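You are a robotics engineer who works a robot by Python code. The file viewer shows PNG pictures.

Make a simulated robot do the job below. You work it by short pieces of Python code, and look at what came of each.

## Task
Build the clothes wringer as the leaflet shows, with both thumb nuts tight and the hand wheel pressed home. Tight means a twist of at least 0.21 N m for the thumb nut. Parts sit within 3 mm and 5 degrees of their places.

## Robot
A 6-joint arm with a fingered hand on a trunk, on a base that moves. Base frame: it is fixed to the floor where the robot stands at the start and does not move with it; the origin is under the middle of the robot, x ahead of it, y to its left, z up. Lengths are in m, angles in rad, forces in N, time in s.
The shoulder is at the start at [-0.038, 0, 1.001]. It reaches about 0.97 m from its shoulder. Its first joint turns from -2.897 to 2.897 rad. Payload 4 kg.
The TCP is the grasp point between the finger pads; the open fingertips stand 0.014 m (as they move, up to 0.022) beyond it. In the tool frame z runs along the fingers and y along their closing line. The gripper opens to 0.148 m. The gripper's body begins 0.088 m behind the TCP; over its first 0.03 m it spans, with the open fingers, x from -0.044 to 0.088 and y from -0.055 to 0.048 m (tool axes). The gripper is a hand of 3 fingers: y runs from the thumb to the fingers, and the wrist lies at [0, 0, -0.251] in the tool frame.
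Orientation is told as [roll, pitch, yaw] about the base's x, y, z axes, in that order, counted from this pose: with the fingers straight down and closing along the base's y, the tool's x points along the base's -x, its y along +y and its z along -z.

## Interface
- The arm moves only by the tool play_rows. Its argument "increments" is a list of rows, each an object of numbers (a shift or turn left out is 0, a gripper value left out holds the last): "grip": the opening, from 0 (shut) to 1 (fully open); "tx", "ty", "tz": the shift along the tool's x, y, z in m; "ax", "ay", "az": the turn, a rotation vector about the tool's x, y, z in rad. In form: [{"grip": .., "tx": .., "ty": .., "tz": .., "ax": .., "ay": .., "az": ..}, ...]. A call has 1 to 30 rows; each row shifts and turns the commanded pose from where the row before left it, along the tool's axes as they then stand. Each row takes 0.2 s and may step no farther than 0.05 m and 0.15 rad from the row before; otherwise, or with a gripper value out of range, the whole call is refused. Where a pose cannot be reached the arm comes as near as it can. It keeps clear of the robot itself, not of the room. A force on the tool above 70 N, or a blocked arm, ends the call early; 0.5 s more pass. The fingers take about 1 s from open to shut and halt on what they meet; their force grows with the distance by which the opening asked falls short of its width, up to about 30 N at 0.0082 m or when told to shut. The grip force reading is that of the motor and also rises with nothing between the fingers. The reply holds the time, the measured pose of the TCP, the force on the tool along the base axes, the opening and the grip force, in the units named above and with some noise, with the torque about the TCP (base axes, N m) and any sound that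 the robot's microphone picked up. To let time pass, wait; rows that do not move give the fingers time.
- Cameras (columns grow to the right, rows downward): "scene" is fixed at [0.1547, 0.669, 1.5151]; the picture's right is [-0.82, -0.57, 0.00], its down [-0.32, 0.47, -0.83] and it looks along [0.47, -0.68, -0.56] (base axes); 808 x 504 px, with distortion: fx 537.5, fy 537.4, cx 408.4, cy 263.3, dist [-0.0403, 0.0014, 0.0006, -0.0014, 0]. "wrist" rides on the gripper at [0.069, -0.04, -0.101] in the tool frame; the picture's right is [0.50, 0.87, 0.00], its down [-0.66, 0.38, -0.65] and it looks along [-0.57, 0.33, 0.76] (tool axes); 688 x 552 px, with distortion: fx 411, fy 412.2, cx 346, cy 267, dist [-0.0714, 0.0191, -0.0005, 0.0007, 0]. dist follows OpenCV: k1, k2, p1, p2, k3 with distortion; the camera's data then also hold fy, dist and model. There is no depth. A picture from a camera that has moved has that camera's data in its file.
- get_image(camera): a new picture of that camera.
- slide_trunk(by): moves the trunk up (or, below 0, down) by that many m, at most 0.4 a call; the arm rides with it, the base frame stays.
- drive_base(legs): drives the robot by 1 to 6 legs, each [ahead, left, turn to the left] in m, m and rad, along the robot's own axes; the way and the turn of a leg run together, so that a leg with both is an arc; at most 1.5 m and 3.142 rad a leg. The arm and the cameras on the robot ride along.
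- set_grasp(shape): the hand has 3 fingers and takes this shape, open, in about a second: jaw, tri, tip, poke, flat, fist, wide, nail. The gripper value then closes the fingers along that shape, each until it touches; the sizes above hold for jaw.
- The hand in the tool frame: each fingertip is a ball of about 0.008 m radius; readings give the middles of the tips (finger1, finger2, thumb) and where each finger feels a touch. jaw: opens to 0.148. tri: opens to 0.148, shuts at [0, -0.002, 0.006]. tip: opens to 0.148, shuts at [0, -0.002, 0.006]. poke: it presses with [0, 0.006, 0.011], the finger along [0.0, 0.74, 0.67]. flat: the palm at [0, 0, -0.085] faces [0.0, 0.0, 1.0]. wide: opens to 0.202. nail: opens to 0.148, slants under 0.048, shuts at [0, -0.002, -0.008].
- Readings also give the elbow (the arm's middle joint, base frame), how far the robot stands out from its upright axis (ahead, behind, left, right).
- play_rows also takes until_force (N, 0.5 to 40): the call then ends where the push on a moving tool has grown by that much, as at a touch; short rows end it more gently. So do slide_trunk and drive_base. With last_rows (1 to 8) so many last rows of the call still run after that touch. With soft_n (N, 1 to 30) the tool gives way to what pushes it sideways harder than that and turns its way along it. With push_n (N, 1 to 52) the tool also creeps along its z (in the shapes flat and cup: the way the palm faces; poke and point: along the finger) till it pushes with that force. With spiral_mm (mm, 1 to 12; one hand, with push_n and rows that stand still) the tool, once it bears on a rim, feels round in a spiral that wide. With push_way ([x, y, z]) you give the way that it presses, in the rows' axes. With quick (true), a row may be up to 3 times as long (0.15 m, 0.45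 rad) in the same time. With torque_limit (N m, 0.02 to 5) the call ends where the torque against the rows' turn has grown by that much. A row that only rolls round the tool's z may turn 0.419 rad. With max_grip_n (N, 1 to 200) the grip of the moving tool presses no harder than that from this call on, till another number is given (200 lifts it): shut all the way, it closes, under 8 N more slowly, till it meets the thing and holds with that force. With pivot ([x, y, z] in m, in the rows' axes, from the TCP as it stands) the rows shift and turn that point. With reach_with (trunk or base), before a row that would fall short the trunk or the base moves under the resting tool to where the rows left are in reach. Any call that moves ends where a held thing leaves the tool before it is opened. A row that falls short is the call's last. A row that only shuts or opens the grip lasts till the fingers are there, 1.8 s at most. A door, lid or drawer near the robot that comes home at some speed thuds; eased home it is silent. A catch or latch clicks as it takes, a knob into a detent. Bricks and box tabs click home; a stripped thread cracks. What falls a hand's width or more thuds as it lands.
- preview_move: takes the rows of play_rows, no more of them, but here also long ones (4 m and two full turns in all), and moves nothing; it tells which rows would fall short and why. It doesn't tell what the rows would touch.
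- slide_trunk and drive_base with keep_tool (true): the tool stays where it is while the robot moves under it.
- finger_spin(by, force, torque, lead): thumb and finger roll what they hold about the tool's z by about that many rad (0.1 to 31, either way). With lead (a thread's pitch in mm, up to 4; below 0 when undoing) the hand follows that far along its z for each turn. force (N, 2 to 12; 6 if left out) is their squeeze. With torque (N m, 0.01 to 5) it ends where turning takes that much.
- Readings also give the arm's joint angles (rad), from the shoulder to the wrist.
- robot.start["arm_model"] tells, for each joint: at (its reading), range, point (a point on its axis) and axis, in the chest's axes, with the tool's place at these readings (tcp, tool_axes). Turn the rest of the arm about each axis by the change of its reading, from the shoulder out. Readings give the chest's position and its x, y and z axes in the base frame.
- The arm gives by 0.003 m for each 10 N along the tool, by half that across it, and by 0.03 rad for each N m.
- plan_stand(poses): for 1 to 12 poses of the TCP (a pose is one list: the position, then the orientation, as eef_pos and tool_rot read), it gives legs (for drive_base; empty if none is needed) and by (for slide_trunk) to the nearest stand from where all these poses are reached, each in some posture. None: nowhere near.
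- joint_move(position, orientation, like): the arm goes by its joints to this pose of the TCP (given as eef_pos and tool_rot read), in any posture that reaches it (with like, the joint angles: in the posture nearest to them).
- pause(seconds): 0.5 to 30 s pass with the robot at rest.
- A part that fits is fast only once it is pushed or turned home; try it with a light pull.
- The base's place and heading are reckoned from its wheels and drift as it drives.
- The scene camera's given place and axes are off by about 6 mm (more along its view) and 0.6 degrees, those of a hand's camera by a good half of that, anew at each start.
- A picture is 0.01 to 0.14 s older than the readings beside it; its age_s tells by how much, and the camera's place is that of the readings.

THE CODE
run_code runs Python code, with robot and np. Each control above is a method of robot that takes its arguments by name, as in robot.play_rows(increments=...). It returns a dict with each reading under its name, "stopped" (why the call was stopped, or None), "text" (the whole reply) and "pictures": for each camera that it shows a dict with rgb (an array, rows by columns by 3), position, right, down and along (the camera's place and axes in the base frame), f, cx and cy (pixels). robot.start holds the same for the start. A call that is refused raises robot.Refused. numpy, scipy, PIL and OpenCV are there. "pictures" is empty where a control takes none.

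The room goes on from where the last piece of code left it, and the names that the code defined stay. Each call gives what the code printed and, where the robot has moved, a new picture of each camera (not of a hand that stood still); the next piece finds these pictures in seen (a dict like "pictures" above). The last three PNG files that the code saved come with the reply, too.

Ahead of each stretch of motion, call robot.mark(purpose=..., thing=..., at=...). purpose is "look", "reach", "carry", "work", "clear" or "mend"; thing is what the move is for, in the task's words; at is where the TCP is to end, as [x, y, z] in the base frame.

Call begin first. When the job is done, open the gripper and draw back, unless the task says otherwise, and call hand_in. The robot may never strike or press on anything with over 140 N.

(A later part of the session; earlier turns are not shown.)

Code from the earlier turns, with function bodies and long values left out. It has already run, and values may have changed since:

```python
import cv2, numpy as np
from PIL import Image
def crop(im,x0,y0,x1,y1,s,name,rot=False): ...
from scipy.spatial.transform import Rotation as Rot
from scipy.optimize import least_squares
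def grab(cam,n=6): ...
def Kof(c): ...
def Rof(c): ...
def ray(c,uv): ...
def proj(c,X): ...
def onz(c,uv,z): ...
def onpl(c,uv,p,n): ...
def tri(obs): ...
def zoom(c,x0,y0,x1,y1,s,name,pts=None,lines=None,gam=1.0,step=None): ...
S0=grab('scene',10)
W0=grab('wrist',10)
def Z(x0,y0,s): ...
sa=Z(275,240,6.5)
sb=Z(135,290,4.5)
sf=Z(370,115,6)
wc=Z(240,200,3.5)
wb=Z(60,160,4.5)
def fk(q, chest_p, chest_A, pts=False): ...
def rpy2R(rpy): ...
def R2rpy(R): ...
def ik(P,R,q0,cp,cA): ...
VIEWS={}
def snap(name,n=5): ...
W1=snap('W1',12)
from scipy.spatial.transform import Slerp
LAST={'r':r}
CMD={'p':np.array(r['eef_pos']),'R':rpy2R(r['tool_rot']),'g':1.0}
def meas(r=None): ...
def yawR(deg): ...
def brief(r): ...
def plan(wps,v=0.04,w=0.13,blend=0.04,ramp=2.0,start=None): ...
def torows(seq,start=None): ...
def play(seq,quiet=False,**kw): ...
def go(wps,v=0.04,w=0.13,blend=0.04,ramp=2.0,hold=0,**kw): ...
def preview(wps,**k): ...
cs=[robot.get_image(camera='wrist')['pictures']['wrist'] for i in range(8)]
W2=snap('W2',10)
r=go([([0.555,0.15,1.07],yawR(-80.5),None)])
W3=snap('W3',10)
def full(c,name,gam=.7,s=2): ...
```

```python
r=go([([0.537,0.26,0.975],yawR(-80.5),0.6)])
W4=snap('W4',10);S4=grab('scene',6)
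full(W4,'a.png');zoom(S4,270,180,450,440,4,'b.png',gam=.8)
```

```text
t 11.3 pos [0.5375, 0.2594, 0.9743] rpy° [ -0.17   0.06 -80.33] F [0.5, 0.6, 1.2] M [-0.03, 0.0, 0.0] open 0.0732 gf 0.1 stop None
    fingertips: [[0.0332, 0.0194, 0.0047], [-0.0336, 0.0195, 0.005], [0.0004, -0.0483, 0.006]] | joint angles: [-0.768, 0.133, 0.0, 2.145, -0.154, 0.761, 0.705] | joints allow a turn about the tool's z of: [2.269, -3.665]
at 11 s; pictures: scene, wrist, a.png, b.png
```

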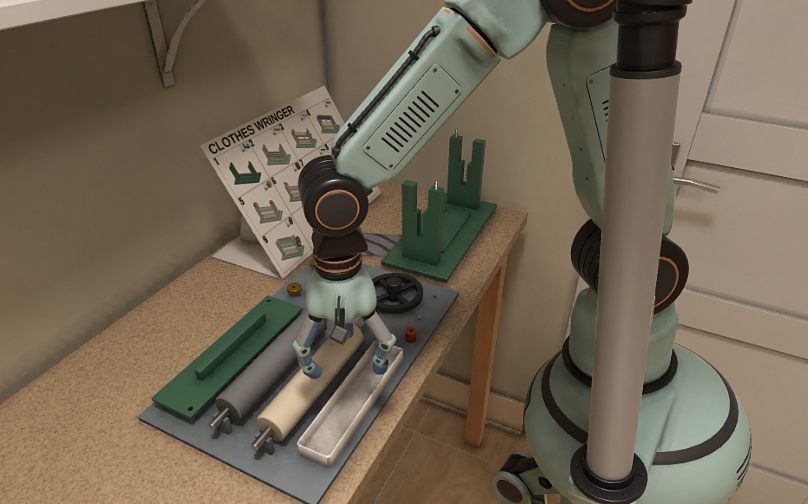

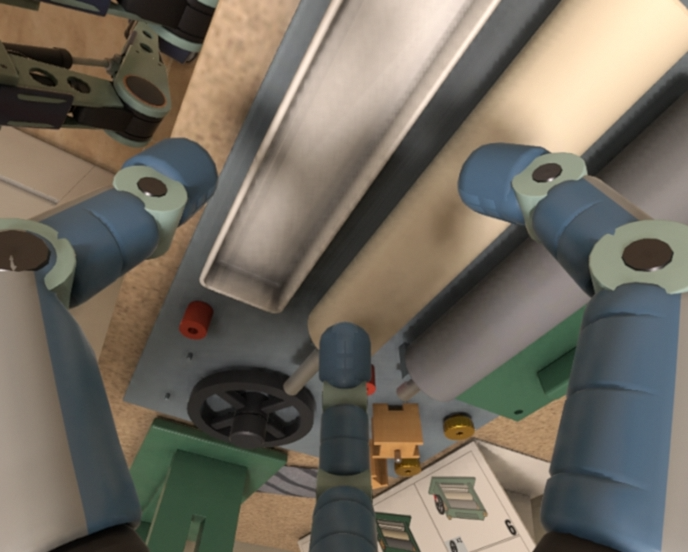

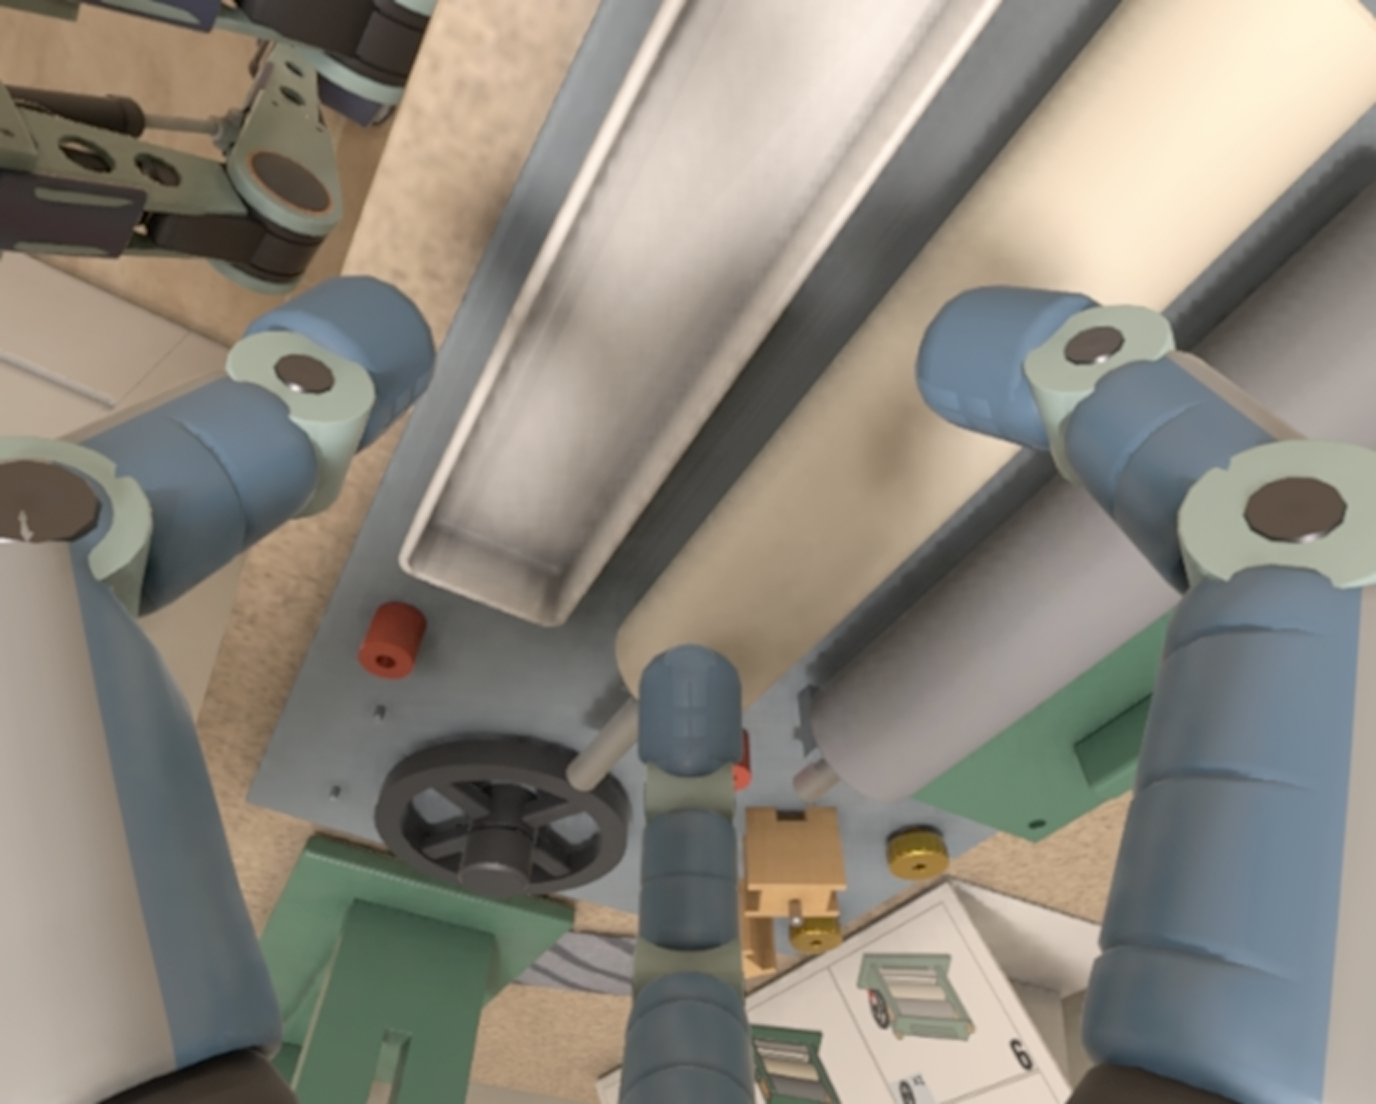

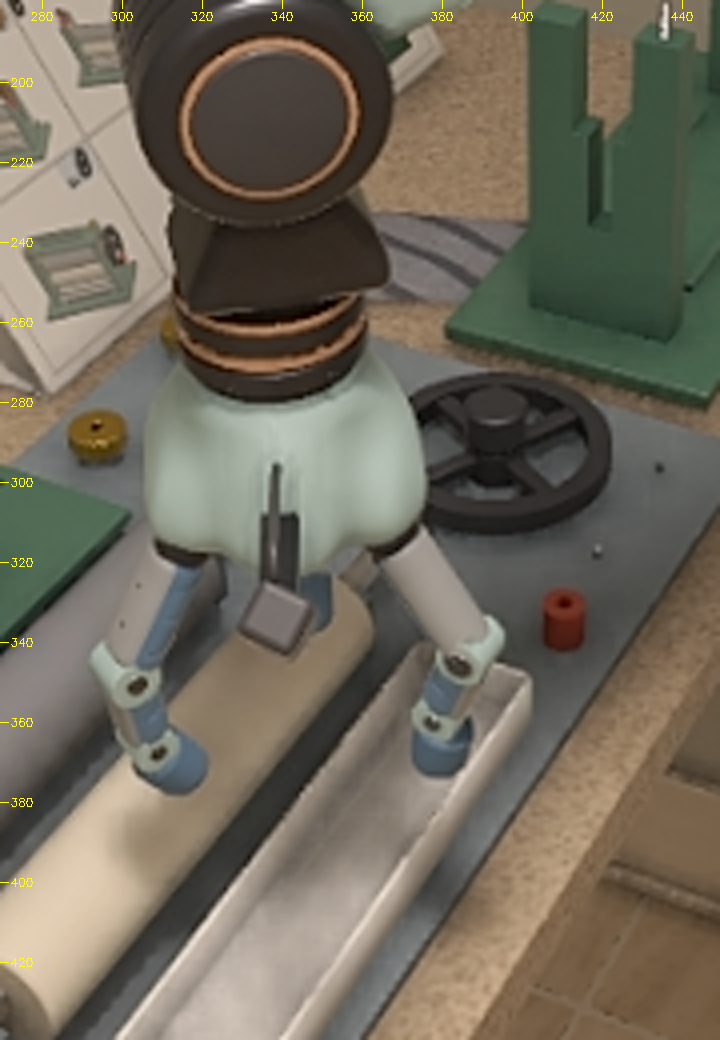

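```python
for nm,p,rp in [('W2',[0.5804, -0.0395, 1.1756],[-0.23,0.11,-75.17]),('W3',[0.5536, 0.1509, 1.0694],[-0.17,0.06,-80.33]),('W4',[0.5375, 0.2594, 0.9743],[-0.17,0.06,-80.33])]:
    c=VIEWS[nm];R=rpy2R(np.radians(rp))
    print(nm,R.T@(c['position']-p),(Rof(c)@R).round(4).tolist())
R=rpy2R(robot.start['tool_rot']);print(R.T@(W0['position']-robot.start['eef_pos']),(Rof(W0)@R).round(4).tolist())
# orthophotos of the table plane
def ortho(c,o,ex,ey,w,h,res,gray=True):
    gx,gy=np.meshgrid(np.arange(w),np.arange(h))
    X=np.array(o)+res*(gx[...,None]*np.array(ex)+gy[...,None]*np.array(ey))
    Y=(X.reshape(-1,3)-c['position'])@Rof(c).T
    x=Y[:,0]/Y[:,2];y=Y[:,1]/Y[:,2];r2=x*x+y*y;k1,k2,p1,p2,k3=c['dist']
    d=1+k1*r2+k2*r2*r2
    u=c['f']*(x*d+2*p1*x*y+p2*(r2+2*x*x))+c['cx'];v=c['fy']*(y*d+p1*(r2+2*y*y)+2*p2*x*y)+c['cy']
    bad=(Y[:,2]<=0.01)|(r2>2.0);u[bad]=-10;v[bad]=-10
    im=c['rgb']
    if gray: im=cv2.cvtColor(im,cv2.COLOR_RGB2GRAY).astype(np.float32)
    return cv2.remap(im,u.reshape(h,w).astype(np.float32),v.reshape(h,w).astype(np.float32),cv2.INTER_CUBIC)
ims=[ortho(c,[1.05,0.55,0.872],[0,-1,0],[-1,0,0],525,320,0.002,False) for c in (S0,W0,W1,W2,W3,W4)]
Image.fromarray(np.vstack([np.hstack(ims[0:2]),np.hstack(ims[2:4]),np.hstack(ims[4:6])])).save('a.png')
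```

```text
W2 [ 0.0686 -0.0393 -0.1   ] [[0.5023, 0.8647, -0.0005], [-0.6539, 0.3795, -0.6545], [-0.5658, 0.3291, 0.756]]
W3 [ 0.0669 -0.039  -0.1012] [[0.4995, 0.8663, 0.0001], [-0.6548, 0.3776, -0.6548], [-0.5673, 0.327, 0.7558]]
W4 [ 0.0708 -0.0384 -0.101 ] [[0.5004, 0.8658, 0.0001], [-0.6545, 0.3784, -0.6545], [-0.5667, 0.3274, 0.7561]]
[ 0.0691 -0.0396 -0.1008] [[0.5007, 0.8656, 0.0006], [-0.6535, 0.3785, -0.6556], [-0.5677, 0.3279, 0.7551]]
at 11 s; pictures: a.png
```

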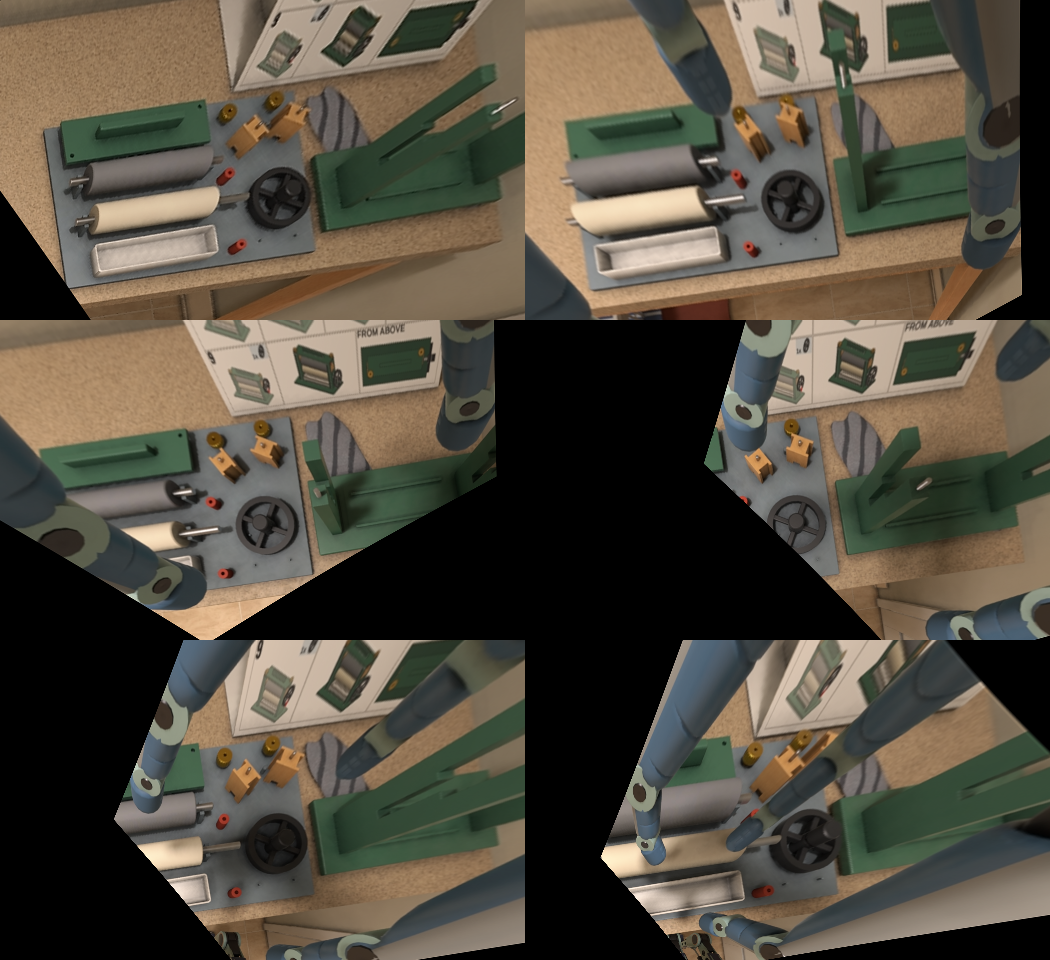

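```python
r=LAST['r'];p,R=meas(r);m=np.array([0.0693,-0.04,-0.101])
print('cmd',CMD['p'],'eef',p)
for c in [r['pictures'].get('wrist'),seen.get('wrist'),W4,robot.get_image(camera='wrist')['pictures']['wrist']]:
    if c is not None: print(c['position']-R@m,c['along'],c['age_s'])
print(fk(r['joint angles'],np.array(r['chest position']),r['chest axes'])[0])
for i in range(3):
    q=robot.preview_move(increments=[{}]);print(q.keys());print(q['text']); print(q['pictures']['wrist']['position']-R@m if q['pictures'] else None)
```

```text
cmd [0.537 0.26  0.975] eef [0.5375 0.2594 0.9743]
[0.5389 0.2612 0.9743] [ 0.4156 -0.5032 -0.7576] 0.051
[0.5389 0.2612 0.9743] [ 0.4156 -0.5032 -0.7576] 0.051
[0.5389 0.2612 0.9743] [ 0.4156 -0.5032 -0.7576] 0.051
[0.5376 0.259  0.9735]
dict_keys(['stopped', 'text', 'every row is in reach', 'fingertips at the last pose, as now bent (base frame)', 'pictures'])
every row is in reach
fingertips at the last pose, as now bent (base frame): [[0.555, 0.306, 0.969], [0.568, 0.223, 0.969], [0.487, 0.252, 0.969]]
None
dict_keys(['stopped', 'text', 'every row is in reach', 'fingertips at the last pose, as now bent (base frame)', 'pictures'])
every row is in reach
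fingertips at the last pose, as now bent (base frame): [[0.555, 0.306, 0.969], [0.568, 0.223, 0.969], [0.487, 0.252, 0.969]]
None
dict_keys(['stopped', 'text', 'every row is in reach', 'fingertips at the last pose, as now bent (base frame)', 'pictures'])
every row is in reach
fingertips at the last pose, as now bent (base frame): [[0.555, 0.306, 0.969], [0.568, 0.223, 0.969], [0.487, 0.252, 0.969]]
None
at 11 s; pictures: scene, wrist
```

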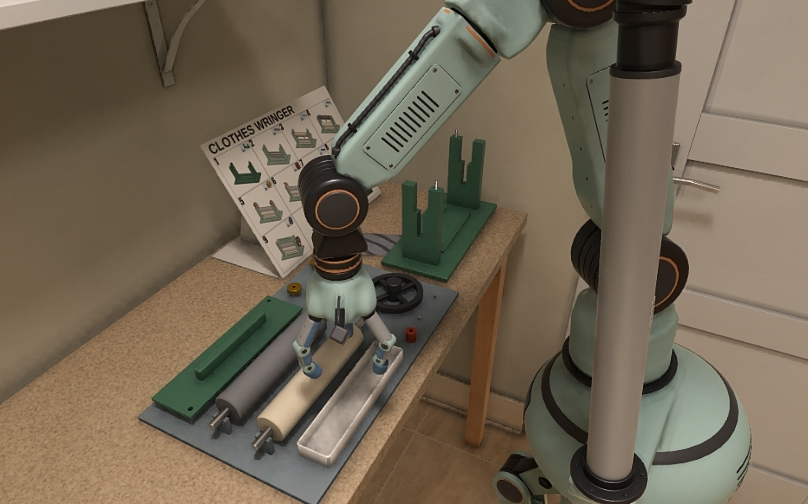

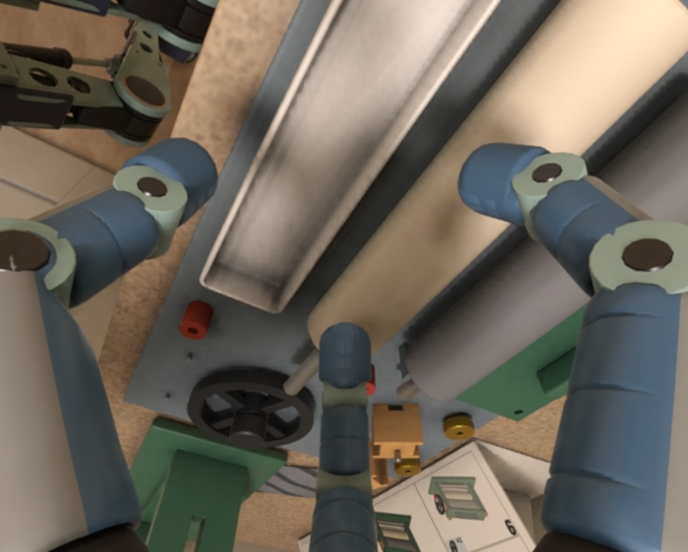

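```python
RAW={'S0':S0,'W0':W0,'W1':W1,'W2':W2,'W3':W3,'W4':W4}
h2=Z(0,0,2);w1b=Z(335,50,4.5);w1c=Z(0,0,3)
PTS={
'red1':{'S0':sa(884,590),'W0':wc(578,261),'W1':w1b(993,250),'W3':h2(558,277),'W4':h2(385,660)},
'red2':{'S0':sa(433,448),'W0':wc(448,470),'W1':w1b(676,715),'W3':h2(869,441)},
'plH':{'S0':sb(602,47),'W1':w1b(544,1077),'W3':h2(1159,512),'W4':h2(1037,823)},
'nut1':{'S0':sa(125,302),'W1':w1b(400,992),'W3':h2(1036,578),'W4':h2(920,866)},
'nut2':{'S0':sa(272,138),'W1':w1b(117,929),'W2':h2(1094,363),'W3':h2(921,691),'W4':h2(817,942)},
'baseNL':{'S0':sa(1115,258),'W0':wb(981,330),'W1':w1c(1175,113),'W2':h2(612,170),'W3':h2(425,580),'W4':h2(307,849)},
'baseFL':{'S0':sa(693,141),'W0':wb(878,652),'W1':w1c(1024,494),'W2':h2(846,335),'W3':h2(679,676),'W4':h2(574,917)},
'baseNR':{'S0':sf(761,537),'W2':h2(355,593),'W3':h2(286,862)},
'studL':{'S0':sf(399,394),'W0':wb(675,912),'W1':w1c(1012,438),'W2':h2(619,522),'W3':h2(383,1035)},
'studR':{'S0':sf(519,88),'W2':h2(454,877)},
'lfBL':{'S0':np.array([281.5,277.3]),'W1':w1b(229,1040),'W3':h2(1052,626),'W4':h2(947,884)},
'lfBR':{'S0':sf(67,467),'W1':w1c(282,575),'W2':h2(741,704)},
'matc':{'S0':sa(1194,341),'W0':wc(216,56),'W2':h2(577,78),'W3':h2(374,513),'W4':h2(247,800)},
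}
def corr(c,d):
    c=dict(c);R=Rof(c);c['position']=np.array(c['position'])+R.T@d[:3];R=(R.T@Rot.from_rotvec(d[3:]).as_matrix()).T
    c['right'],c['down'],c['along']=R;return c
def wcorr(c,d):
    c=dict(c);R=Rof(c);c['position']=np.array(c['position'])+d[:3];R=R@Rot.from_rotvec(d[3:]).as_matrix().T
    c['right'],c['down'],c['along']=R;return c
def und(c,uv): return cv2.undistortPointsIter(np.array(uv,float).reshape(-1,1,2),Kof(c),np.array(c['dist'],float),None,None,(3,50,1e-10))[:,0]
def BA(tracks,names,verbose=True,sp=0.0007,sr=0.001):
    # tracks: list of (obs dict, sigma px, plane id or None)
    wn=[n for n in names if n[0]=='W']
    obs={n:[] for n in names}
    for j,(o,s,pl) in enumerate(tracks):
        for n,uv in o.items():
            if n in obs: obs[n].append((j,und(RAW[n],uv)[0],s))
    O={n:(np.array([a[0] for a in v],int),np.array([a[1] for a in v]),np.array([a[2] for a in v])) for n,v in obs.items() if v}
    N=len(tracks)
    def cams(x):
        C={}
        for n in names:
            if n[0]=='S': C[n]=corr(RAW[n],x[6:12])
            else:
                i=wn.index(n);C[n]=wcorr(corr(RAW[n],x[:6]),x[12+6*i:18+6*i])
        return C
    def points(C):
        A=np.zeros((N,3,3));b=np.zeros((N,3))
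        for n,(j,p,s) in O.items():
            d=np.c_[p,np.ones(len(p))]@Rof(C[n]);d/=np.linalg.norm(d,axis=1)[:,None]
            wgt=(C[n]['f']/s/(1.1 if n[0]=='S' else 0.45))**2
            M=(np.eye(3)-d[:,:,None]*d[:,None,:])*wgt[:,None,None];np.add.at(A,j,M);np.add.at(b,j,M@C[n]['position'])
        return np.linalg.solve(A+1e-9*np.eye(3),b[...,None])[...,0]
    tb=np.array([j for j,t in enumerate(tracks) if t[2]=='table'],int)
    def f(x,det=False):
        C=cams(x);X=points(C);res=[];dd={}
        for n,(j,p,s) in O.items():
            Y=(X[j]-C[n]['position'])@Rof(C[n]).T;e=(Y[:,:2]/Y[:,2:]-p)*C[n]['f'];dd[n]=e;res.append((e/s[:,None]).ravel())
        if det: return C,X,dd
        if len(tb): res.append((X[tb,2]-np.median(X[tb,2]))/0.001)
        res=np.concatenate(res);res=np.sign(res)*np.sqrt(2*2.0*(np.sqrt(1+res**2/2.0)-1))
        pr=[x[:3]/0.002,x[3:6]/0.005,x[6:9]/0.008,x[9:12]/0.01]
        for i,n in enumerate(wn):
            d=x[12+6*i:18+6*i];k=8 if n=='W0' else 1
            pr+= [d[:3]/sp/k,d[3:]/sr/k]
        return np.concatenate([res]+pr)
    s=least_squares(f,np.zeros(12+6*len(wn)),x_scale=0.001);x=s.x
    C,X,dd=f(x,True)
    if verbose:
        sd=np.sqrt(np.diag(np.linalg.inv(s.jac.T@s.jac)))
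        print('mount',x[:6]*1e3,'sd',(sd[:6]*1e3).round(1));print('scene',x[6:12]*1e3)
        for i,n in enumerate(wn): print(n,(x[12+6*i:18+6*i]*1e3).round(2),'n',len(dd.get(n,[])),'med err',np.median(np.abs(dd[n])).round(2) if n in dd else None)
        print('S0 err',np.median(np.abs(dd['S0'])))
        if len(tb): print('table z',np.median(X[tb,2]),np.std(X[tb,2]))
    return x,C,X
man=[(o,0.5,None) for o in PTS.values()]
xb,C,X=BA(man,list(RAW))
for k,x_ in zip(PTS,X): print(k,x_)
```

```text
mount [ 0.0832 -1.4305 -1.0859  3.6219 -3.9139 -1.476 ] sd [1.  1.5 1.6 1.8 2.3 2.3]
scene [ 2.9619 -2.8844  0.9341 -9.3788  2.8713 -1.9406]
W0 [ 0.53  1.26  0.82 -0.62  2.51  0.06] n 6 med err 0.08
W1 [-0.03 -0.17 -0.33 -0.26 -0.15  0.06] n 10 med err 0.09
W2 [-0.   -0.01  0.43  0.15 -0.08 -0.63] n 8 med err 0.19
W3 [ 0.29  0.75 -0.06  0.06  0.22  1.06] n 11 med err 0.31
W4 [-0.26 -0.56 -0.07 -0.04 -0.16 -0.55] n 8 med err 0.27
S0 err 0.09312775848535834
red1 [0.5413 0.0888 0.8907]
red2 [0.6781 0.1118 0.8906]
plH [0.8052 0.1702 0.8906]
nut1 [0.8011 0.1091 0.8868]
nut2 [0.8241 0.0186 0.8867]
baseNL [ 0.579  -0.094   0.8735]
baseFL [ 0.7244 -0.0692  0.8731]
baseNR [ 0.6354 -0.4296  0.8755]
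studL [ 0.6286 -0.1234  1.0662]
studR [ 0.7255 -0.3644  1.0702]
lfBL [0.8594 0.0851 0.8676]
lfBR [ 0.9218 -0.3309  0.8653]
matc [ 0.5409 -0.0765  0.8686]
at 11 s; pictures: none, as the robot has not moved
```

```python
def tri2(C,o): return tri([(C[n],uv) for n,uv in o.items() if n in C])
lfTL=tri([(C['S0'],(200.2,145.3)),(C['W0'],(267.8,548))])[0]; print(lfTL)
def planes():
    a=X[list(PTS).index('lfBL')];b=X[list(PTS).index('lfBR')]
    ex=(b-a)/np.linalg.norm(b-a);ey=a-lfTL;ey-=ex*(ex@ey);L=np.linalg.norm(ey);ey/=L
    return {'table':([1.03,0.55,ZT],[0,-1,0],[-1,0,0],1000,600,0.001),'leaf':(a-ey*L,ex,ey,430,int(L*1000),0.001)}
ZT=0.8655
def hp(im,s1=1.3,s2=7): return cv2.GaussianBlur(im,(0,0),s1)-cv2.GaussianBlur(im,(0,0),s2)
def automatch(C,names,PL,hw=20,step=26,sr=5,th=0.72):
    tracks=[]
    for pn,(o,ex,ey,w,h,res) in PL.items():
        o,ex,ey=map(np.array,(o,ex,ey))
        col={n:ortho(C[n],o,ex,ey,w,h,res,False).astype(np.float32) for n in names}
        I={n:hp(np.log(col[n].mean(2)+10)) for n in names}
        if pn=='table': ok={n:cv2.erode(((col[n][...,0]>1.25*col[n][...,2])&(col[n][...,0]>1.1*col[n][...,1])&(col[n][...,0]<2.0*col[n][...,2])&(col[n][...,0]>50)).astype(np.uint8),np.ones((9,9))) for n in names}
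        else: ok={n:cv2.erode(((cv2.blur(col[n][...,0],(25,25))>1.02*cv2.blur(col[n][...,2],(25,25)))&(col[n].sum(2)>0)).astype(np.uint8),np.ones((5,5))) for n in names}
        for y in range(hw+sr,h-hw-sr,step):
            for x in range(hw+sr,w-hw-sr,step):
                Xc=o+res*(x*ex+y*ey)
                g=[n for n in names if ok[n][y-hw:y+hw+1,x-hw:x+hw+1].mean()>0.97]
                if len(g)<2: continue
                def dens(n):
                    u=proj(C[n],[Xc,Xc+res*ex,Xc+res*ey]);return np.linalg.svd(u[1:]-u[0])[1][1]
                g.sort(key=dens,reverse=True);ref=g[0];T=I[ref][y-hw:y+hw+1,x-hw:x+hw+1]
                gy_,gx_=np.gradient(T);ev=np.linalg.eigvalsh([[np.sum(gx_*gx_),np.sum(gx_*gy_)],[np.sum(gx_*gy_),np.sum(gy_*gy_)]])
                if ev[0]<0.15*ev[1]: continue
                ob={ref:proj(C[ref],Xc)[0]}
                for n in g[1:]:
                    m=cv2.matchTemplate(I[n][y-hw-sr:y+hw+sr+1,x-hw-sr:x+hw+sr+1],T,cv2.TM_CCOEFF_NORMED)
                    j,i=np.unravel_index(m.argmax(),m.shape)
                    if m[j,i]<th or not(0<i<2*sr and 0<j<2*sr): continue
                    A=m[j-1:j+2,i-1:i+2];gr=np.array([A[1,2]-A[1,0],A[2,1]-A[0,1]])/2
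                    Hh=np.array([[A[1,2]+A[1,0]-2*A[1,1],(A[2,2]+A[0,0]-A[0,2]-A[2,0])/4],[0,A[2,1]+A[0,1]-2*A[1,1]]]);Hh[1,0]=Hh[0,1]
                    d=-np.linalg.solve(Hh,gr)
                    if np.abs(d).max()>1: continue
                    ob[n]=proj(C[n],Xc+res*((i-sr+d[0])*ex+(j-sr+d[1])*ey))[0]
                if len(ob)>1: tracks.append((ob,0.3,pn))
    return tracks
names=list(RAW)
for it in range(2):
    tk=automatch(C,names,planes());print(len(tk),sum(t[2]=='table' for t in tk))
    xb,C,X=BA(man+tk,names)
    ZT=float(np.median([x_[2] for x_,t in zip(X[len(man):],tk) if t[2]=='table']))
for k,x_ in zip(PTS,X): print(k,x_)
```

```text
[1.0044 0.1071 1.1261]
148 35
mount [ 0.1811 -1.6716 -1.275   1.3948 -3.4238 -2.2491] sd [0.9 1.4 1.6 1.  1.7 2. ]
scene [ 1.621  -1.9983 -0.7762 -7.5765  4.0301 -1.5354]
W0 [-0.46  0.55  0.41 -0.3   1.1   0.35] n 117 med err 0.03
W1 [-0.03 -0.21 -0.3  -0.13  0.11 -0.14] n 127 med err 0.02
W2 [-0.01  0.1   0.49  0.06 -0.71 -0.69] n 86 med err 0.03
W3 [ 0.28  0.84 -0.12 -0.31  0.39  1.17] n 62 med err 0.04
W4 [-0.23 -0.74 -0.09  0.15  0.34 -0.38] n 16 med err 0.09
S0 err 0.03430055911574515
table z 0.8626809425504814 0.0002813053537802077
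250 135
mount [ 0.2144 -1.6947 -1.3128  1.3555 -3.5687 -2.4336] sd [0.9 1.4 1.6 0.8 1.8 2. ]
scene [ 1.7605 -1.4969 -1.1437 -7.1487  3.9894 -1.8314]
W0 [-0.57  0.81  0.41 -0.71  1.11  0.06] n 161 med err 0.02
W1 [-0.03 -0.21 -0.35 -0.13  0.02 -0.24] n 214 med err 0.01
W2 [-0.02  0.08  0.55  0.04 -0.79 -0.69] n 93 med err 0.03
W3 [ 0.32  0.95 -0.13 -0.57  0.5   1.12] n 66 med err 0.04
W4 [-0.24 -0.82 -0.1   0.51  0.31 -0.2 ] n 25 med err 0.04
S0 err 0.026462152246973722
table z 0.8626288447730066 0.00018156902278303113
red1 [0.5415 0.089  0.8913]
red2 [0.6782 0.1121 0.8916]
plH [0.8052 0.1705 0.8913]
nut1 [0.8012 0.1094 0.8876]
nut2 [0.8244 0.0188 0.8876]
baseNL [ 0.5794 -0.0939  0.8744]
baseFL [ 0.7247 -0.069   0.8741]
baseNR [ 0.6362 -0.4299  0.877 ]
studL [ 0.6288 -0.1233  1.0669]
studR [ 0.7233 -0.3595  1.0741]
lfBL [0.8596 0.0855 0.8685]
lfBR [ 0.9205 -0.3293  0.8686]
matc [ 0.5414 -0.0766  0.8693]
at 11 s; pictures: none, as the robot has not moved
```

```python
MOUNT=xb[:6].copy();SC=xb[6:12].copy();CAL={n:C[n] for n in C}
from scipy.ndimage import map_coordinates
def fproj(c,X):
    Y=(np.atleast_2d(X)-c['position'])@np.array([c['right'],c['down'],c['along']]).T
    x=Y[:,0]/Y[:,2];y=Y[:,1]/Y[:,2];r2=x*x+y*y;k1,k2,p1,p2,k3=c['dist'];d=1+k1*r2+k2*r2*r2
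    uv=np.c_[c['f']*(x*d+2*p1*x*y+p2*(r2+2*x*x))+c['cx'],c['fy']*(y*d+p1*(r2+2*y*y)+2*p2*x*y)+c['cy']]
    uv[(Y[:,2]<0.01)|(r2>2.2)]=-999
    return uv
def seg(p,q,n=None,m=0.12):
    p=np.array(p,float);q=np.array(q,float);n=n or 6
    t=np.linspace(m,1-m,n)[:,None];d=(q-p)/np.linalg.norm(q-p)
    return p+t*(q-p),np.tile(d,(n,1))
def circ(c,ax,r,n=24,a0=0,a1=2*np.pi):
    ax=np.array(ax,float);e=np.cross(ax,[1,0,0] if abs(ax[0])<.9 else [0,1,0]);e/=np.linalg.norm(e);f=np.cross(ax,e)
    t=(a0+(np.arange(n)+.5)/n*(a1-a0))[:,None]
    return np.array(c)+r*(np.cos(t)*e+np.sin(t)*f),-np.sin(t)*e+np.cos(t)*f
def silh(p,q,r,eye,n=8,m=0.08):
    p=np.array(p,float);q=np.array(q,float);a=(q-p)/np.linalg.norm(q-p);d=eye-p;d=d-a*(a@d);D=np.linalg.norm(d);d/=D;s=np.cross(a,d)
    cs=r/D;sn=np.sqrt(max(0,1-cs*cs))
    return [seg(p+r*(cs*d+k*sn*s),q+r*(cs*d+k*sn*s),n,m) for k in(1,-1)]
def occl(P,eye,solids,eps=0.0004):
    hid=np.zeros(len(P),bool);D=eye-P
    for s in solids:
        if s[0]=='b':
            lo=np.array(s[1])+eps;hi=np.array(s[2])-eps
            with np.errstate(divide='ignore',invalid='ignore'): t1=(lo-P)/D;t2=(hi-P)/D
            tn=np.minimum(t1,t2).max(1);tf=np.maximum(t1,t2).min(1);hid|=(tf>np.maximum(tn,0))&(tn<1)
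        else:
            p,q,r=np.array(s[1],float),np.array(s[2],float),s[3]-eps;L=np.linalg.norm(q-p);a=(q-p)/L
            o=P-p;oa=o@a;da=D@a;op=o-oa[:,None]*a;dp=D-da[:,None]*a
            A=(dp*dp).sum(1)+1e-12;B=(op*dp).sum(1);Cc=(op*op).sum(1)-r*r;di=B*B-A*Cc;sq=np.sqrt(np.maximum(di,0))
            with np.errstate(divide='ignore',invalid='ignore'): u1=(eps-oa)/da;u2=(L-eps-oa)/da
            tn=np.maximum((-B-sq)/A,np.minimum(u1,u2));tf=np.minimum((-B+sq)/A,np.maximum(u1,u2));hid|=(di>0)&(tf>np.maximum(tn,0))&(tn<1)
    return hid
def poseof(p):
    R=Rot.from_euler('xyz',[p.get('rx',0),p.get('ry',0),p.get('yaw',0)]).as_matrix()
    if 'R0' in p: R=p['R0']@R
    return np.array([p['x'],p['y'],p['z']]),R
def evalm(model,p,c,vis=False):
    o,R=poseof(p);eye=R.T@(c['position']-o);E,S=model(p,eye)
    P=np.vstack([e[0] for e in E]);T=np.vstack([e[1] for e in E]);W=P@R.T+o
    if not vis: return fproj(c,W)
    uv=fproj(c,W);t=fproj(c,W+1e-4*T@R.T)-uv;t/=np.linalg.norm(t,axis=1)[:,None]+1e-12
    h,w=c['rgb'].shape[:2]
    ok=~occl(P,eye,S)&(uv[:,0]>5)&(uv[:,0]<w-6)&(uv[:,1]>5)&(uv[:,1]<h-6)
    if 'mask' in c: ok&=~c['mask'][np.clip(uv[:,1].round().astype(int),0,h-1),np.clip(uv[:,0].round().astype(int),0,w-1)]
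    return uv,np.c_[-t[:,1],t[:,0]],ok
def findedge(c,uv,nn,sr,th):
    if 'fl' not in c: c['fl']=cv2.GaussianBlur(c['rgb'].astype(np.float32),(0,0),0.6)
    s=np.arange(-sr-.5,sr+.51,0.25);tt=np.c_[nn[:,1],-nn[:,0]];pr=0
    for k in(-1,0,1):
        Q=uv[:,None,:]+s[None,:,None]*nn[:,None,:]+k*tt[:,None,:]
        pr=pr+np.stack([cv2.remap(c['fl'][...,ch],Q[...,0].astype(np.float32),Q[...,1].astype(np.float32),cv2.INTER_CUBIC) for ch in range(3)],-1)/3
    g=np.linalg.norm(pr[:,4:]-pr[:,:-4],axis=2);s=s[2:-2];lev=pr[:,2:-2].mean((1,2))+15
    pk=np.zeros_like(g,bool);pk[:,1:-1]=(g[:,1:-1]>=g[:,:-2])&(g[:,1:-1]>g[:,2:])
    sc=np.where(pk,np.sqrt(g)*np.exp(-.5*(s/(0.8*sr))**2),0);i=np.clip(sc.argmax(1),1,len(s)-2);ar=np.arange(len(uv))
    a,b,d=g[ar,i-1],g[ar,i],g[ar,i+1];off=s[i]+0.25*np.clip((a-d)/(2*(a-2*b+d)-1e-9),-1,1)
    return uv+off[:,None]*nn,(sc.max(1)>0)&(b/lev>th)
def fit(model,p,free,cams,srs=(5,3,2,2),th=0.035,freecam=(),verbose=True,prior=None,cs=(0.001,0.0015)):
    p=dict(p);p0=dict(p);dc=np.zeros(6*len(freecam))
    def unpack(x):
        q=dict(p);q.update(zip(free,x[:len(free)]));cc=dict(cams)
        for i,n in enumerate(freecam): cc[n]=wcorr(cams[n],x[len(free)+6*i:][:6])
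        return q,cc
    for sr in srs:
        x0=np.r_[[p[k] for k in free],dc];_,cc=unpack(x0);ob={}
        for n,c in cc.items():
            uv,nn,ok=evalm(model,p,c,True);i=np.where(ok)[0]
            if len(i)==0: continue
            e,g=findedge(cams[n],uv[i],nn[i],sr,th);ob[n]=(i[g],e[g],nn[i[g]])
        def f(x,det=False):
            q,cc=unpack(x);res={n:((evalm(model,q,cc[n])[i]-e)*nn).sum(1) for n,(i,e,nn) in ob.items()}
            if det: return res
            r=np.concatenate(list(res.values()))/0.5;k=max(0.5,sr/3)**2;r=np.sign(r)*np.sqrt(k*np.log1p(r*r/k))
            pr=[(q[k]-p0[k])/(prior or {}).get(k,0.1 if k in('yaw','rx','ry') else 0.01) for k in free]
            return np.r_[r,pr,x[len(free):]/np.tile([cs[0]]*3+[cs[1]]*3,len(freecam))]
        s=least_squares(f,x0,x_scale=0.001,diff_step=None,max_nfev=30);p.update(zip(free,map(float,s.x[:len(free)])));dc=s.x[len(free):]
    sd=np.sqrt(np.diag(np.linalg.pinv(s.jac.T@s.jac)));res=f(s.x,True)
    if verbose:
        print(', '.join(f"{k}={np.degrees(p[k]):.2f}°±{np.degrees(e):.2f}" if k in('yaw','rx','ry') else f"{k}={p[k]:.4f}±{e*1e3:.1f}" for k,e in zip(free,sd)))
        print('  ',{n:(len(v),round(float(np.median(np.abs(v))),2)) for n,v in res.items() if len(v)}, (dc*1e3).round(1) if len(dc) else '')
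    return p,unpack(s.x)[1]
def show(items,c,name,s=None,gam=.65,box=None,pad=15):
    U=[];
    for model,p in items:
        uv,nn,ok=evalm(model,p,c,True);U.append(uv[ok])
    U=np.vstack(U);h,w=c['rgb'].shape[:2]
    x0,y0,x1,y1=box or (max(0,int(U[:,0].min())-pad),max(0,int(U[:,1].min())-pad),min(w,int(U[:,0].max())+pad),min(h,int(U[:,1].max())+pad))
    s=s or min(10,1000/max(x1-x0,y1-y0))
    a=np.ascontiguousarray((255*(cv2.resize(c['rgb'][y0:y1,x0:x1],None,fx=s,fy=s,interpolation=cv2.INTER_CUBIC)/255.)**gam).astype(np.uint8))
    for u,v in U: cv2.circle(a,(int(((u-x0+.5)*s-.5)*16),int(((v-y0+.5)*s-.5)*16)),22,(255,0,255),-1,cv2.LINE_AA,4)
    if name: Image.fromarray(a).save(name)
    return a
def tile(ims,name,H=700):
    Image.fromarray(np.hstack([cv2.resize(a,(int(a.shape[1]*H/a.shape[0]),H),interpolation=cv2.INTER_AREA) for a in ims])).save(name)
# frame: local x = across (away from robot), local y = along (to the left), z from the base's top
def mframe(p,eye):
    La,Lb,Ai,Ao,B,H,Sw,Hw,Sn,Hn,Ri,Ro,Rl,Rh,Bs,Hs,rs=[p[k] for k in 'La Lb Ai Ao B H Sw Hw Sn Hn Ri Ro Rl Rh Bs Hs rs'.split()]
    E=[];S=[('b',(-Lb,-La,-0.012),(Lb,La,0))]
    for k in(1,-1):
        E+=[seg((k*Lb,-La,0),(k*Lb,La,0),24,.03),seg((-Lb,k*La,0),(Lb,k*La,0),12,.05)]
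        prof=[(-B,0),(-B,H),(-Sw,H),(-Sw,Hw),(-Sn,Hw),(-Sn,Hn),(Sn,Hn),(Sn,Hw),(Sw,Hw),(Sw,H),(B,H),(B,0)];ns=[14,4,7,2,6,2,6,2,7,4,14,8]
        for i,(a,b) in enumerate(zip(prof,prof[1:]+prof[:1])):
            for A in(Ai,Ao): E.append(seg((a[0],k*A,a[1]),(b[0],k*A,b[1]),ns[i],.3 if ns[i]==2 else .15))
            E.append(seg((a[0],k*Ai,a[1]),(a[0],k*Ao,a[1]),3,.25))
        y0,y1=sorted((k*Ai,k*Ao))
        S+=[('b',(-B,y0,-.01),(B,y1,Hn)),('b',(-B,y0,-.01),(-Sn,y1,Hw)),('b',(Sn,y0,-.01),(B,y1,Hw)),('b',(-B,y0,-.01),(-Sw,y1,H)),('b',(Sw,y0,-.01),(B,y1,H))]
        a=(-k*Bs,k*(Ai+Ao)/2,H);b=(-k*Bs,k*(Ai+Ao)/2,H+Hs);E+=silh(a,b,rs,eye,4,.25)+[circ(b,(0,0,1),rs,8)];S.append(('c',a,b,rs))
        if p.get('rails'):
            for R_ in(Ri,Ro): E.append(seg((k*R_,-Rl,Rh),(k*R_,Rl,Rh),12))
    return E,S
FR=dict(x=0.6805,y=-0.249,z=0.8745,yaw=np.radians(9.7),La=0.170,Lb=0.0745,Ai=0.123,Ao=0.141,B=0.040,H=0.174,Sw=0.017,Hw=0.115,Sn=0.0055,Hn=0.065,Ri=0.028,Ro=0.032,Rl=0.09,Rh=0.004,Bs=0.029,Hs=0.019,rs=0.003)
def handmask(c):
    a=cv2.GaussianBlur(c['rgb'].astype(np.float32),(0,0),1.5);m=((a[...,2]>1.22*a[...,0]+3)&(a[...,2]>a[...,1]*0.98)).astype(np.uint8)
    m=cv2.morphologyEx(m,cv2.MORPH_OPEN,np.ones((5,5)));m=cv2.morphologyEx(m,cv2.MORPH_CLOSE,np.ones((45,45)))
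    return cv2.dilate(m,np.ones((9,9)))>0
tile([show([(mframe,FR)],CAL[n],None) for n in('W2','W3','S0')],'a.png',800)
```

```text
at 11 s; pictures: a.png
```

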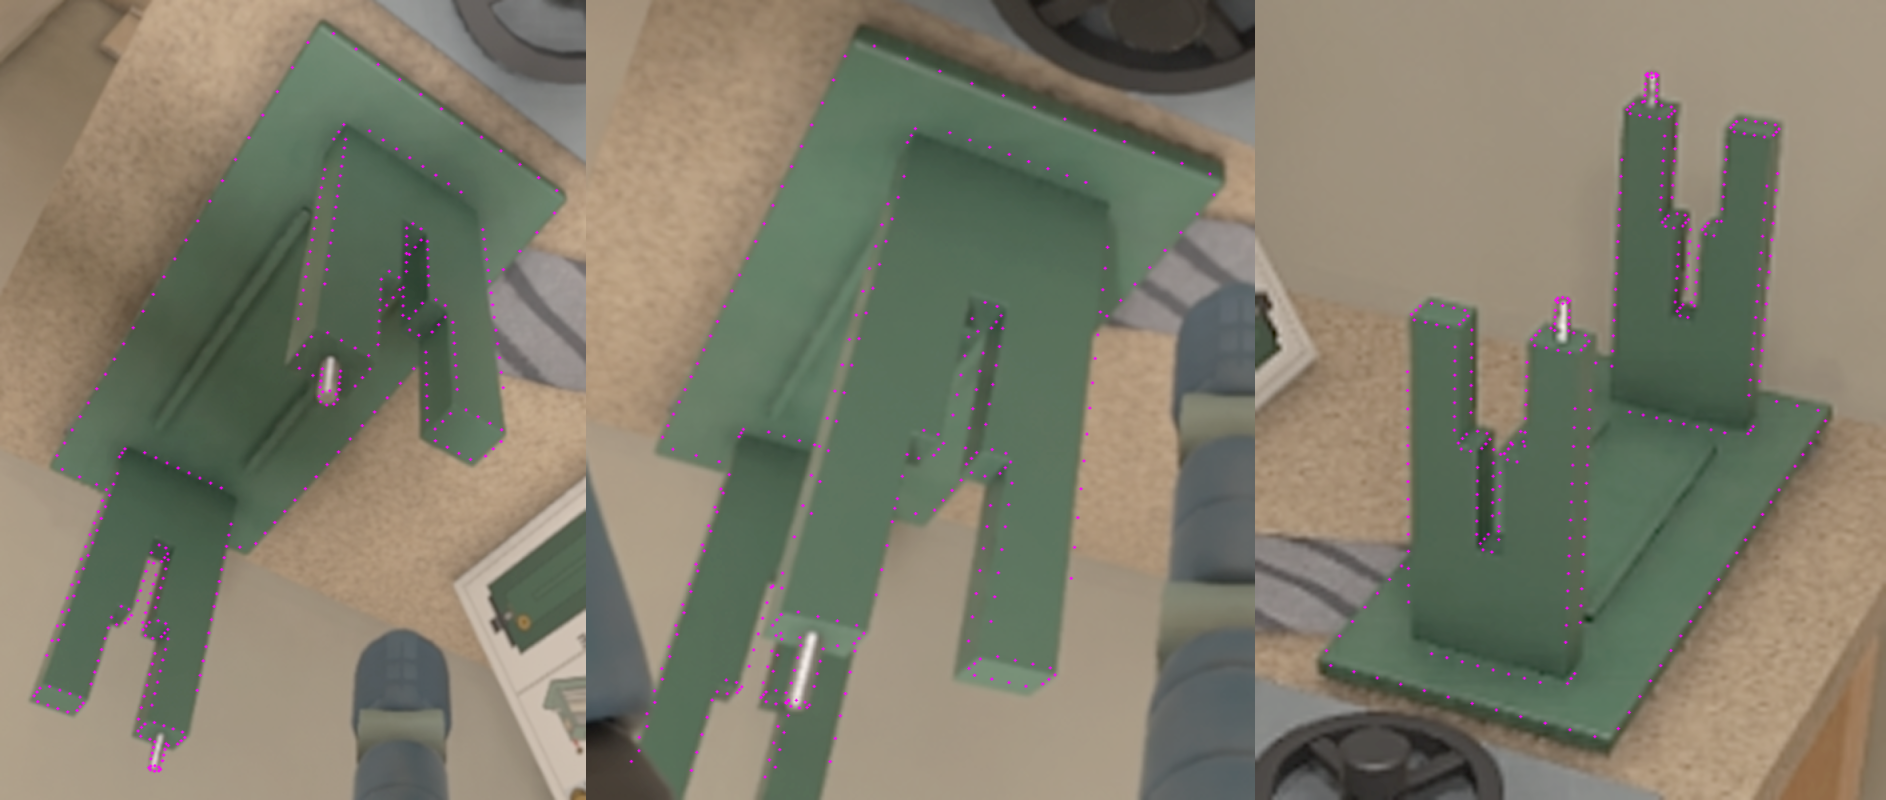

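```python
mo=np.zeros((552,688),np.uint8)
for poly in ([(0,100),(40,80),(95,85),(115,130),(95,175),(88,290),(105,350),(150,520),(150,552),(0,552)],[(688,110),(650,80),(600,85),(575,120),(598,180),(603,290),(575,380),(542,510),(535,552),(688,552)],[(320,385),(345,368),(372,385),(380,552),(305,552)]):
    cv2.fillPoly(mo,[np.array(poly)],1)
for n in('W0','W1','W2','W3'): CAL[n]['mask']=mo>0
CAL['W4']['mask']=(mo>0)|handmask(CAL['W4'])
FR,cc=fit(mframe,FR,'x y z yaw La Lb Ai Ao B H Sw Hw Sn Hn Bs Hs'.split(),CAL,srs=(4,3,2,1.5,1.5),prior={'z':0.001})
tile([show([(mframe,FR)],CAL[n],None) for n in('W2','W3','S0')],'a.png',800)
def mroll(p,eye):
    r,L,rs,e1,e2=p['r'],p['L'],p['rs'],p['e1'],p['e2'];E=silh((0,-L,0),(0,L,0),r,eye,24,.04)
    E+=silh((0,L,0),(0,e1,0),rs,eye,4,.2)+silh((0,-L,0),(0,-e2,0),rs,eye,8,.15)
    E+=[circ((0,k*L,0),(0,1,0),r,24) for k in(1,-1)]+[circ((0,e1,0),(0,1,0),rs,10),circ((0,-e2,0),(0,1,0),rs,10)]
    return E,[('c',(0,-L,0),(0,L,0),r),('c',(0,-e2,0),(0,e1,0),rs)]
CR=dict(x=0.5965,y=0.270,z=0.9035,yaw=np.radians(8.7),r=0.025,L=0.12,rs=0.005,e1=0.143,e2=0.183)
GR=dict(x=0.672,y=0.281,z=0.9035,yaw=np.radians(8.7),r=0.025,L=0.12,rs=0.005,e1=0.143,e2=0.143)
def mtray(p,eye):
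    W,L,H=p['W'],p['L'],p['H'];E=[];t=p['t']
    for k in(1,-1):
        E+=[seg((k*W,-L,0),(k*W,L,0),24,.05),seg((-W,k*L,0),(W,k*L,0),6,.2)]
    return E,[]
TR=dict(x=0.5295,y=0.256,z=0.896,yaw=np.radians(9.4),W=0.0265,L=0.115,H=0.025,t=0.003)
CR,_=fit(mroll,CR,'x y z yaw r rs L e2'.split(),CAL,srs=(4,3,2,1.5))
GR,_=fit(mroll,GR,'x y z yaw r rs L e1 e2'.split(),CAL,srs=(4,3,2,1.5))
TR,_=fit(mtray,TR,'x y z yaw W L'.split(),CAL,srs=(4,3,2,1.5))
it=[(mroll,CR),(mroll,GR),(mtray,TR)]
tile([show(it,CAL[n],None) for n in('W3','W4')],'b.png',700);show(it,CAL['S0'],'c.png');
```

```text
x=0.6796±0.1, y=-0.2487±0.1, z=0.8787±0.1, yaw=9.79°±0.02, La=0.1706±0.2, Lb=0.0749±0.1, Ai=0.1207±0.1, Ao=0.1401±0.1, B=0.0399±0.1, H=0.1712±0.1, Sw=0.0158±0.1, Hw=0.1130±0.2, Sn=0.0068±0.1, Hn=0.0593±0.2, Bs=0.0279±0.1, Hs=0.0167±0.2
   {'S0': (345, 0.22), 'W0': (164, 0.4), 'W1': (163, 0.4), 'W2': (355, 0.25), 'W3': (256, 0.25), 'W4': (68, 0.25)} 
x=0.5981±0.1, y=0.2710±0.2, z=0.9019±0.2, yaw=8.34°±0.03, r=0.0239±0.0, rs=0.0061±0.1, L=0.1165±0.3, e2=0.1835±0.3
   {'S0': (108, 0.15), 'W0': (97, 0.22), 'W1': (49, 0.28), 'W3': (45, 0.18), 'W4': (52, 0.14)} 
x=0.6729±0.2, y=0.2807±0.2, z=0.9029±0.2, yaw=8.29°±0.06, r=0.0234±0.1, rs=0.0024±0.1, L=0.1198±0.2, e1=0.1422±0.4, e2=0.1443±0.3
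   {'S0': (76, 0.17), 'W0': (91, 0.22), 'W1': (65, 0.3), 'W3': (33, 0.27), 'W4': (35, 0.68)} 
x=0.5309±0.1, y=0.2546±0.2, z=0.8966±0.2, yaw=9.29°±0.05, W=0.0272±0.1, L=0.1148±0.2
   {'S0': (60, 0.09), 'W0': (60, 0.38), 'W1': (6, 0.26), 'W3': (17, 0.45), 'W4': (45, 0.15)}
at 11 s; pictures: a.png, c.png
```

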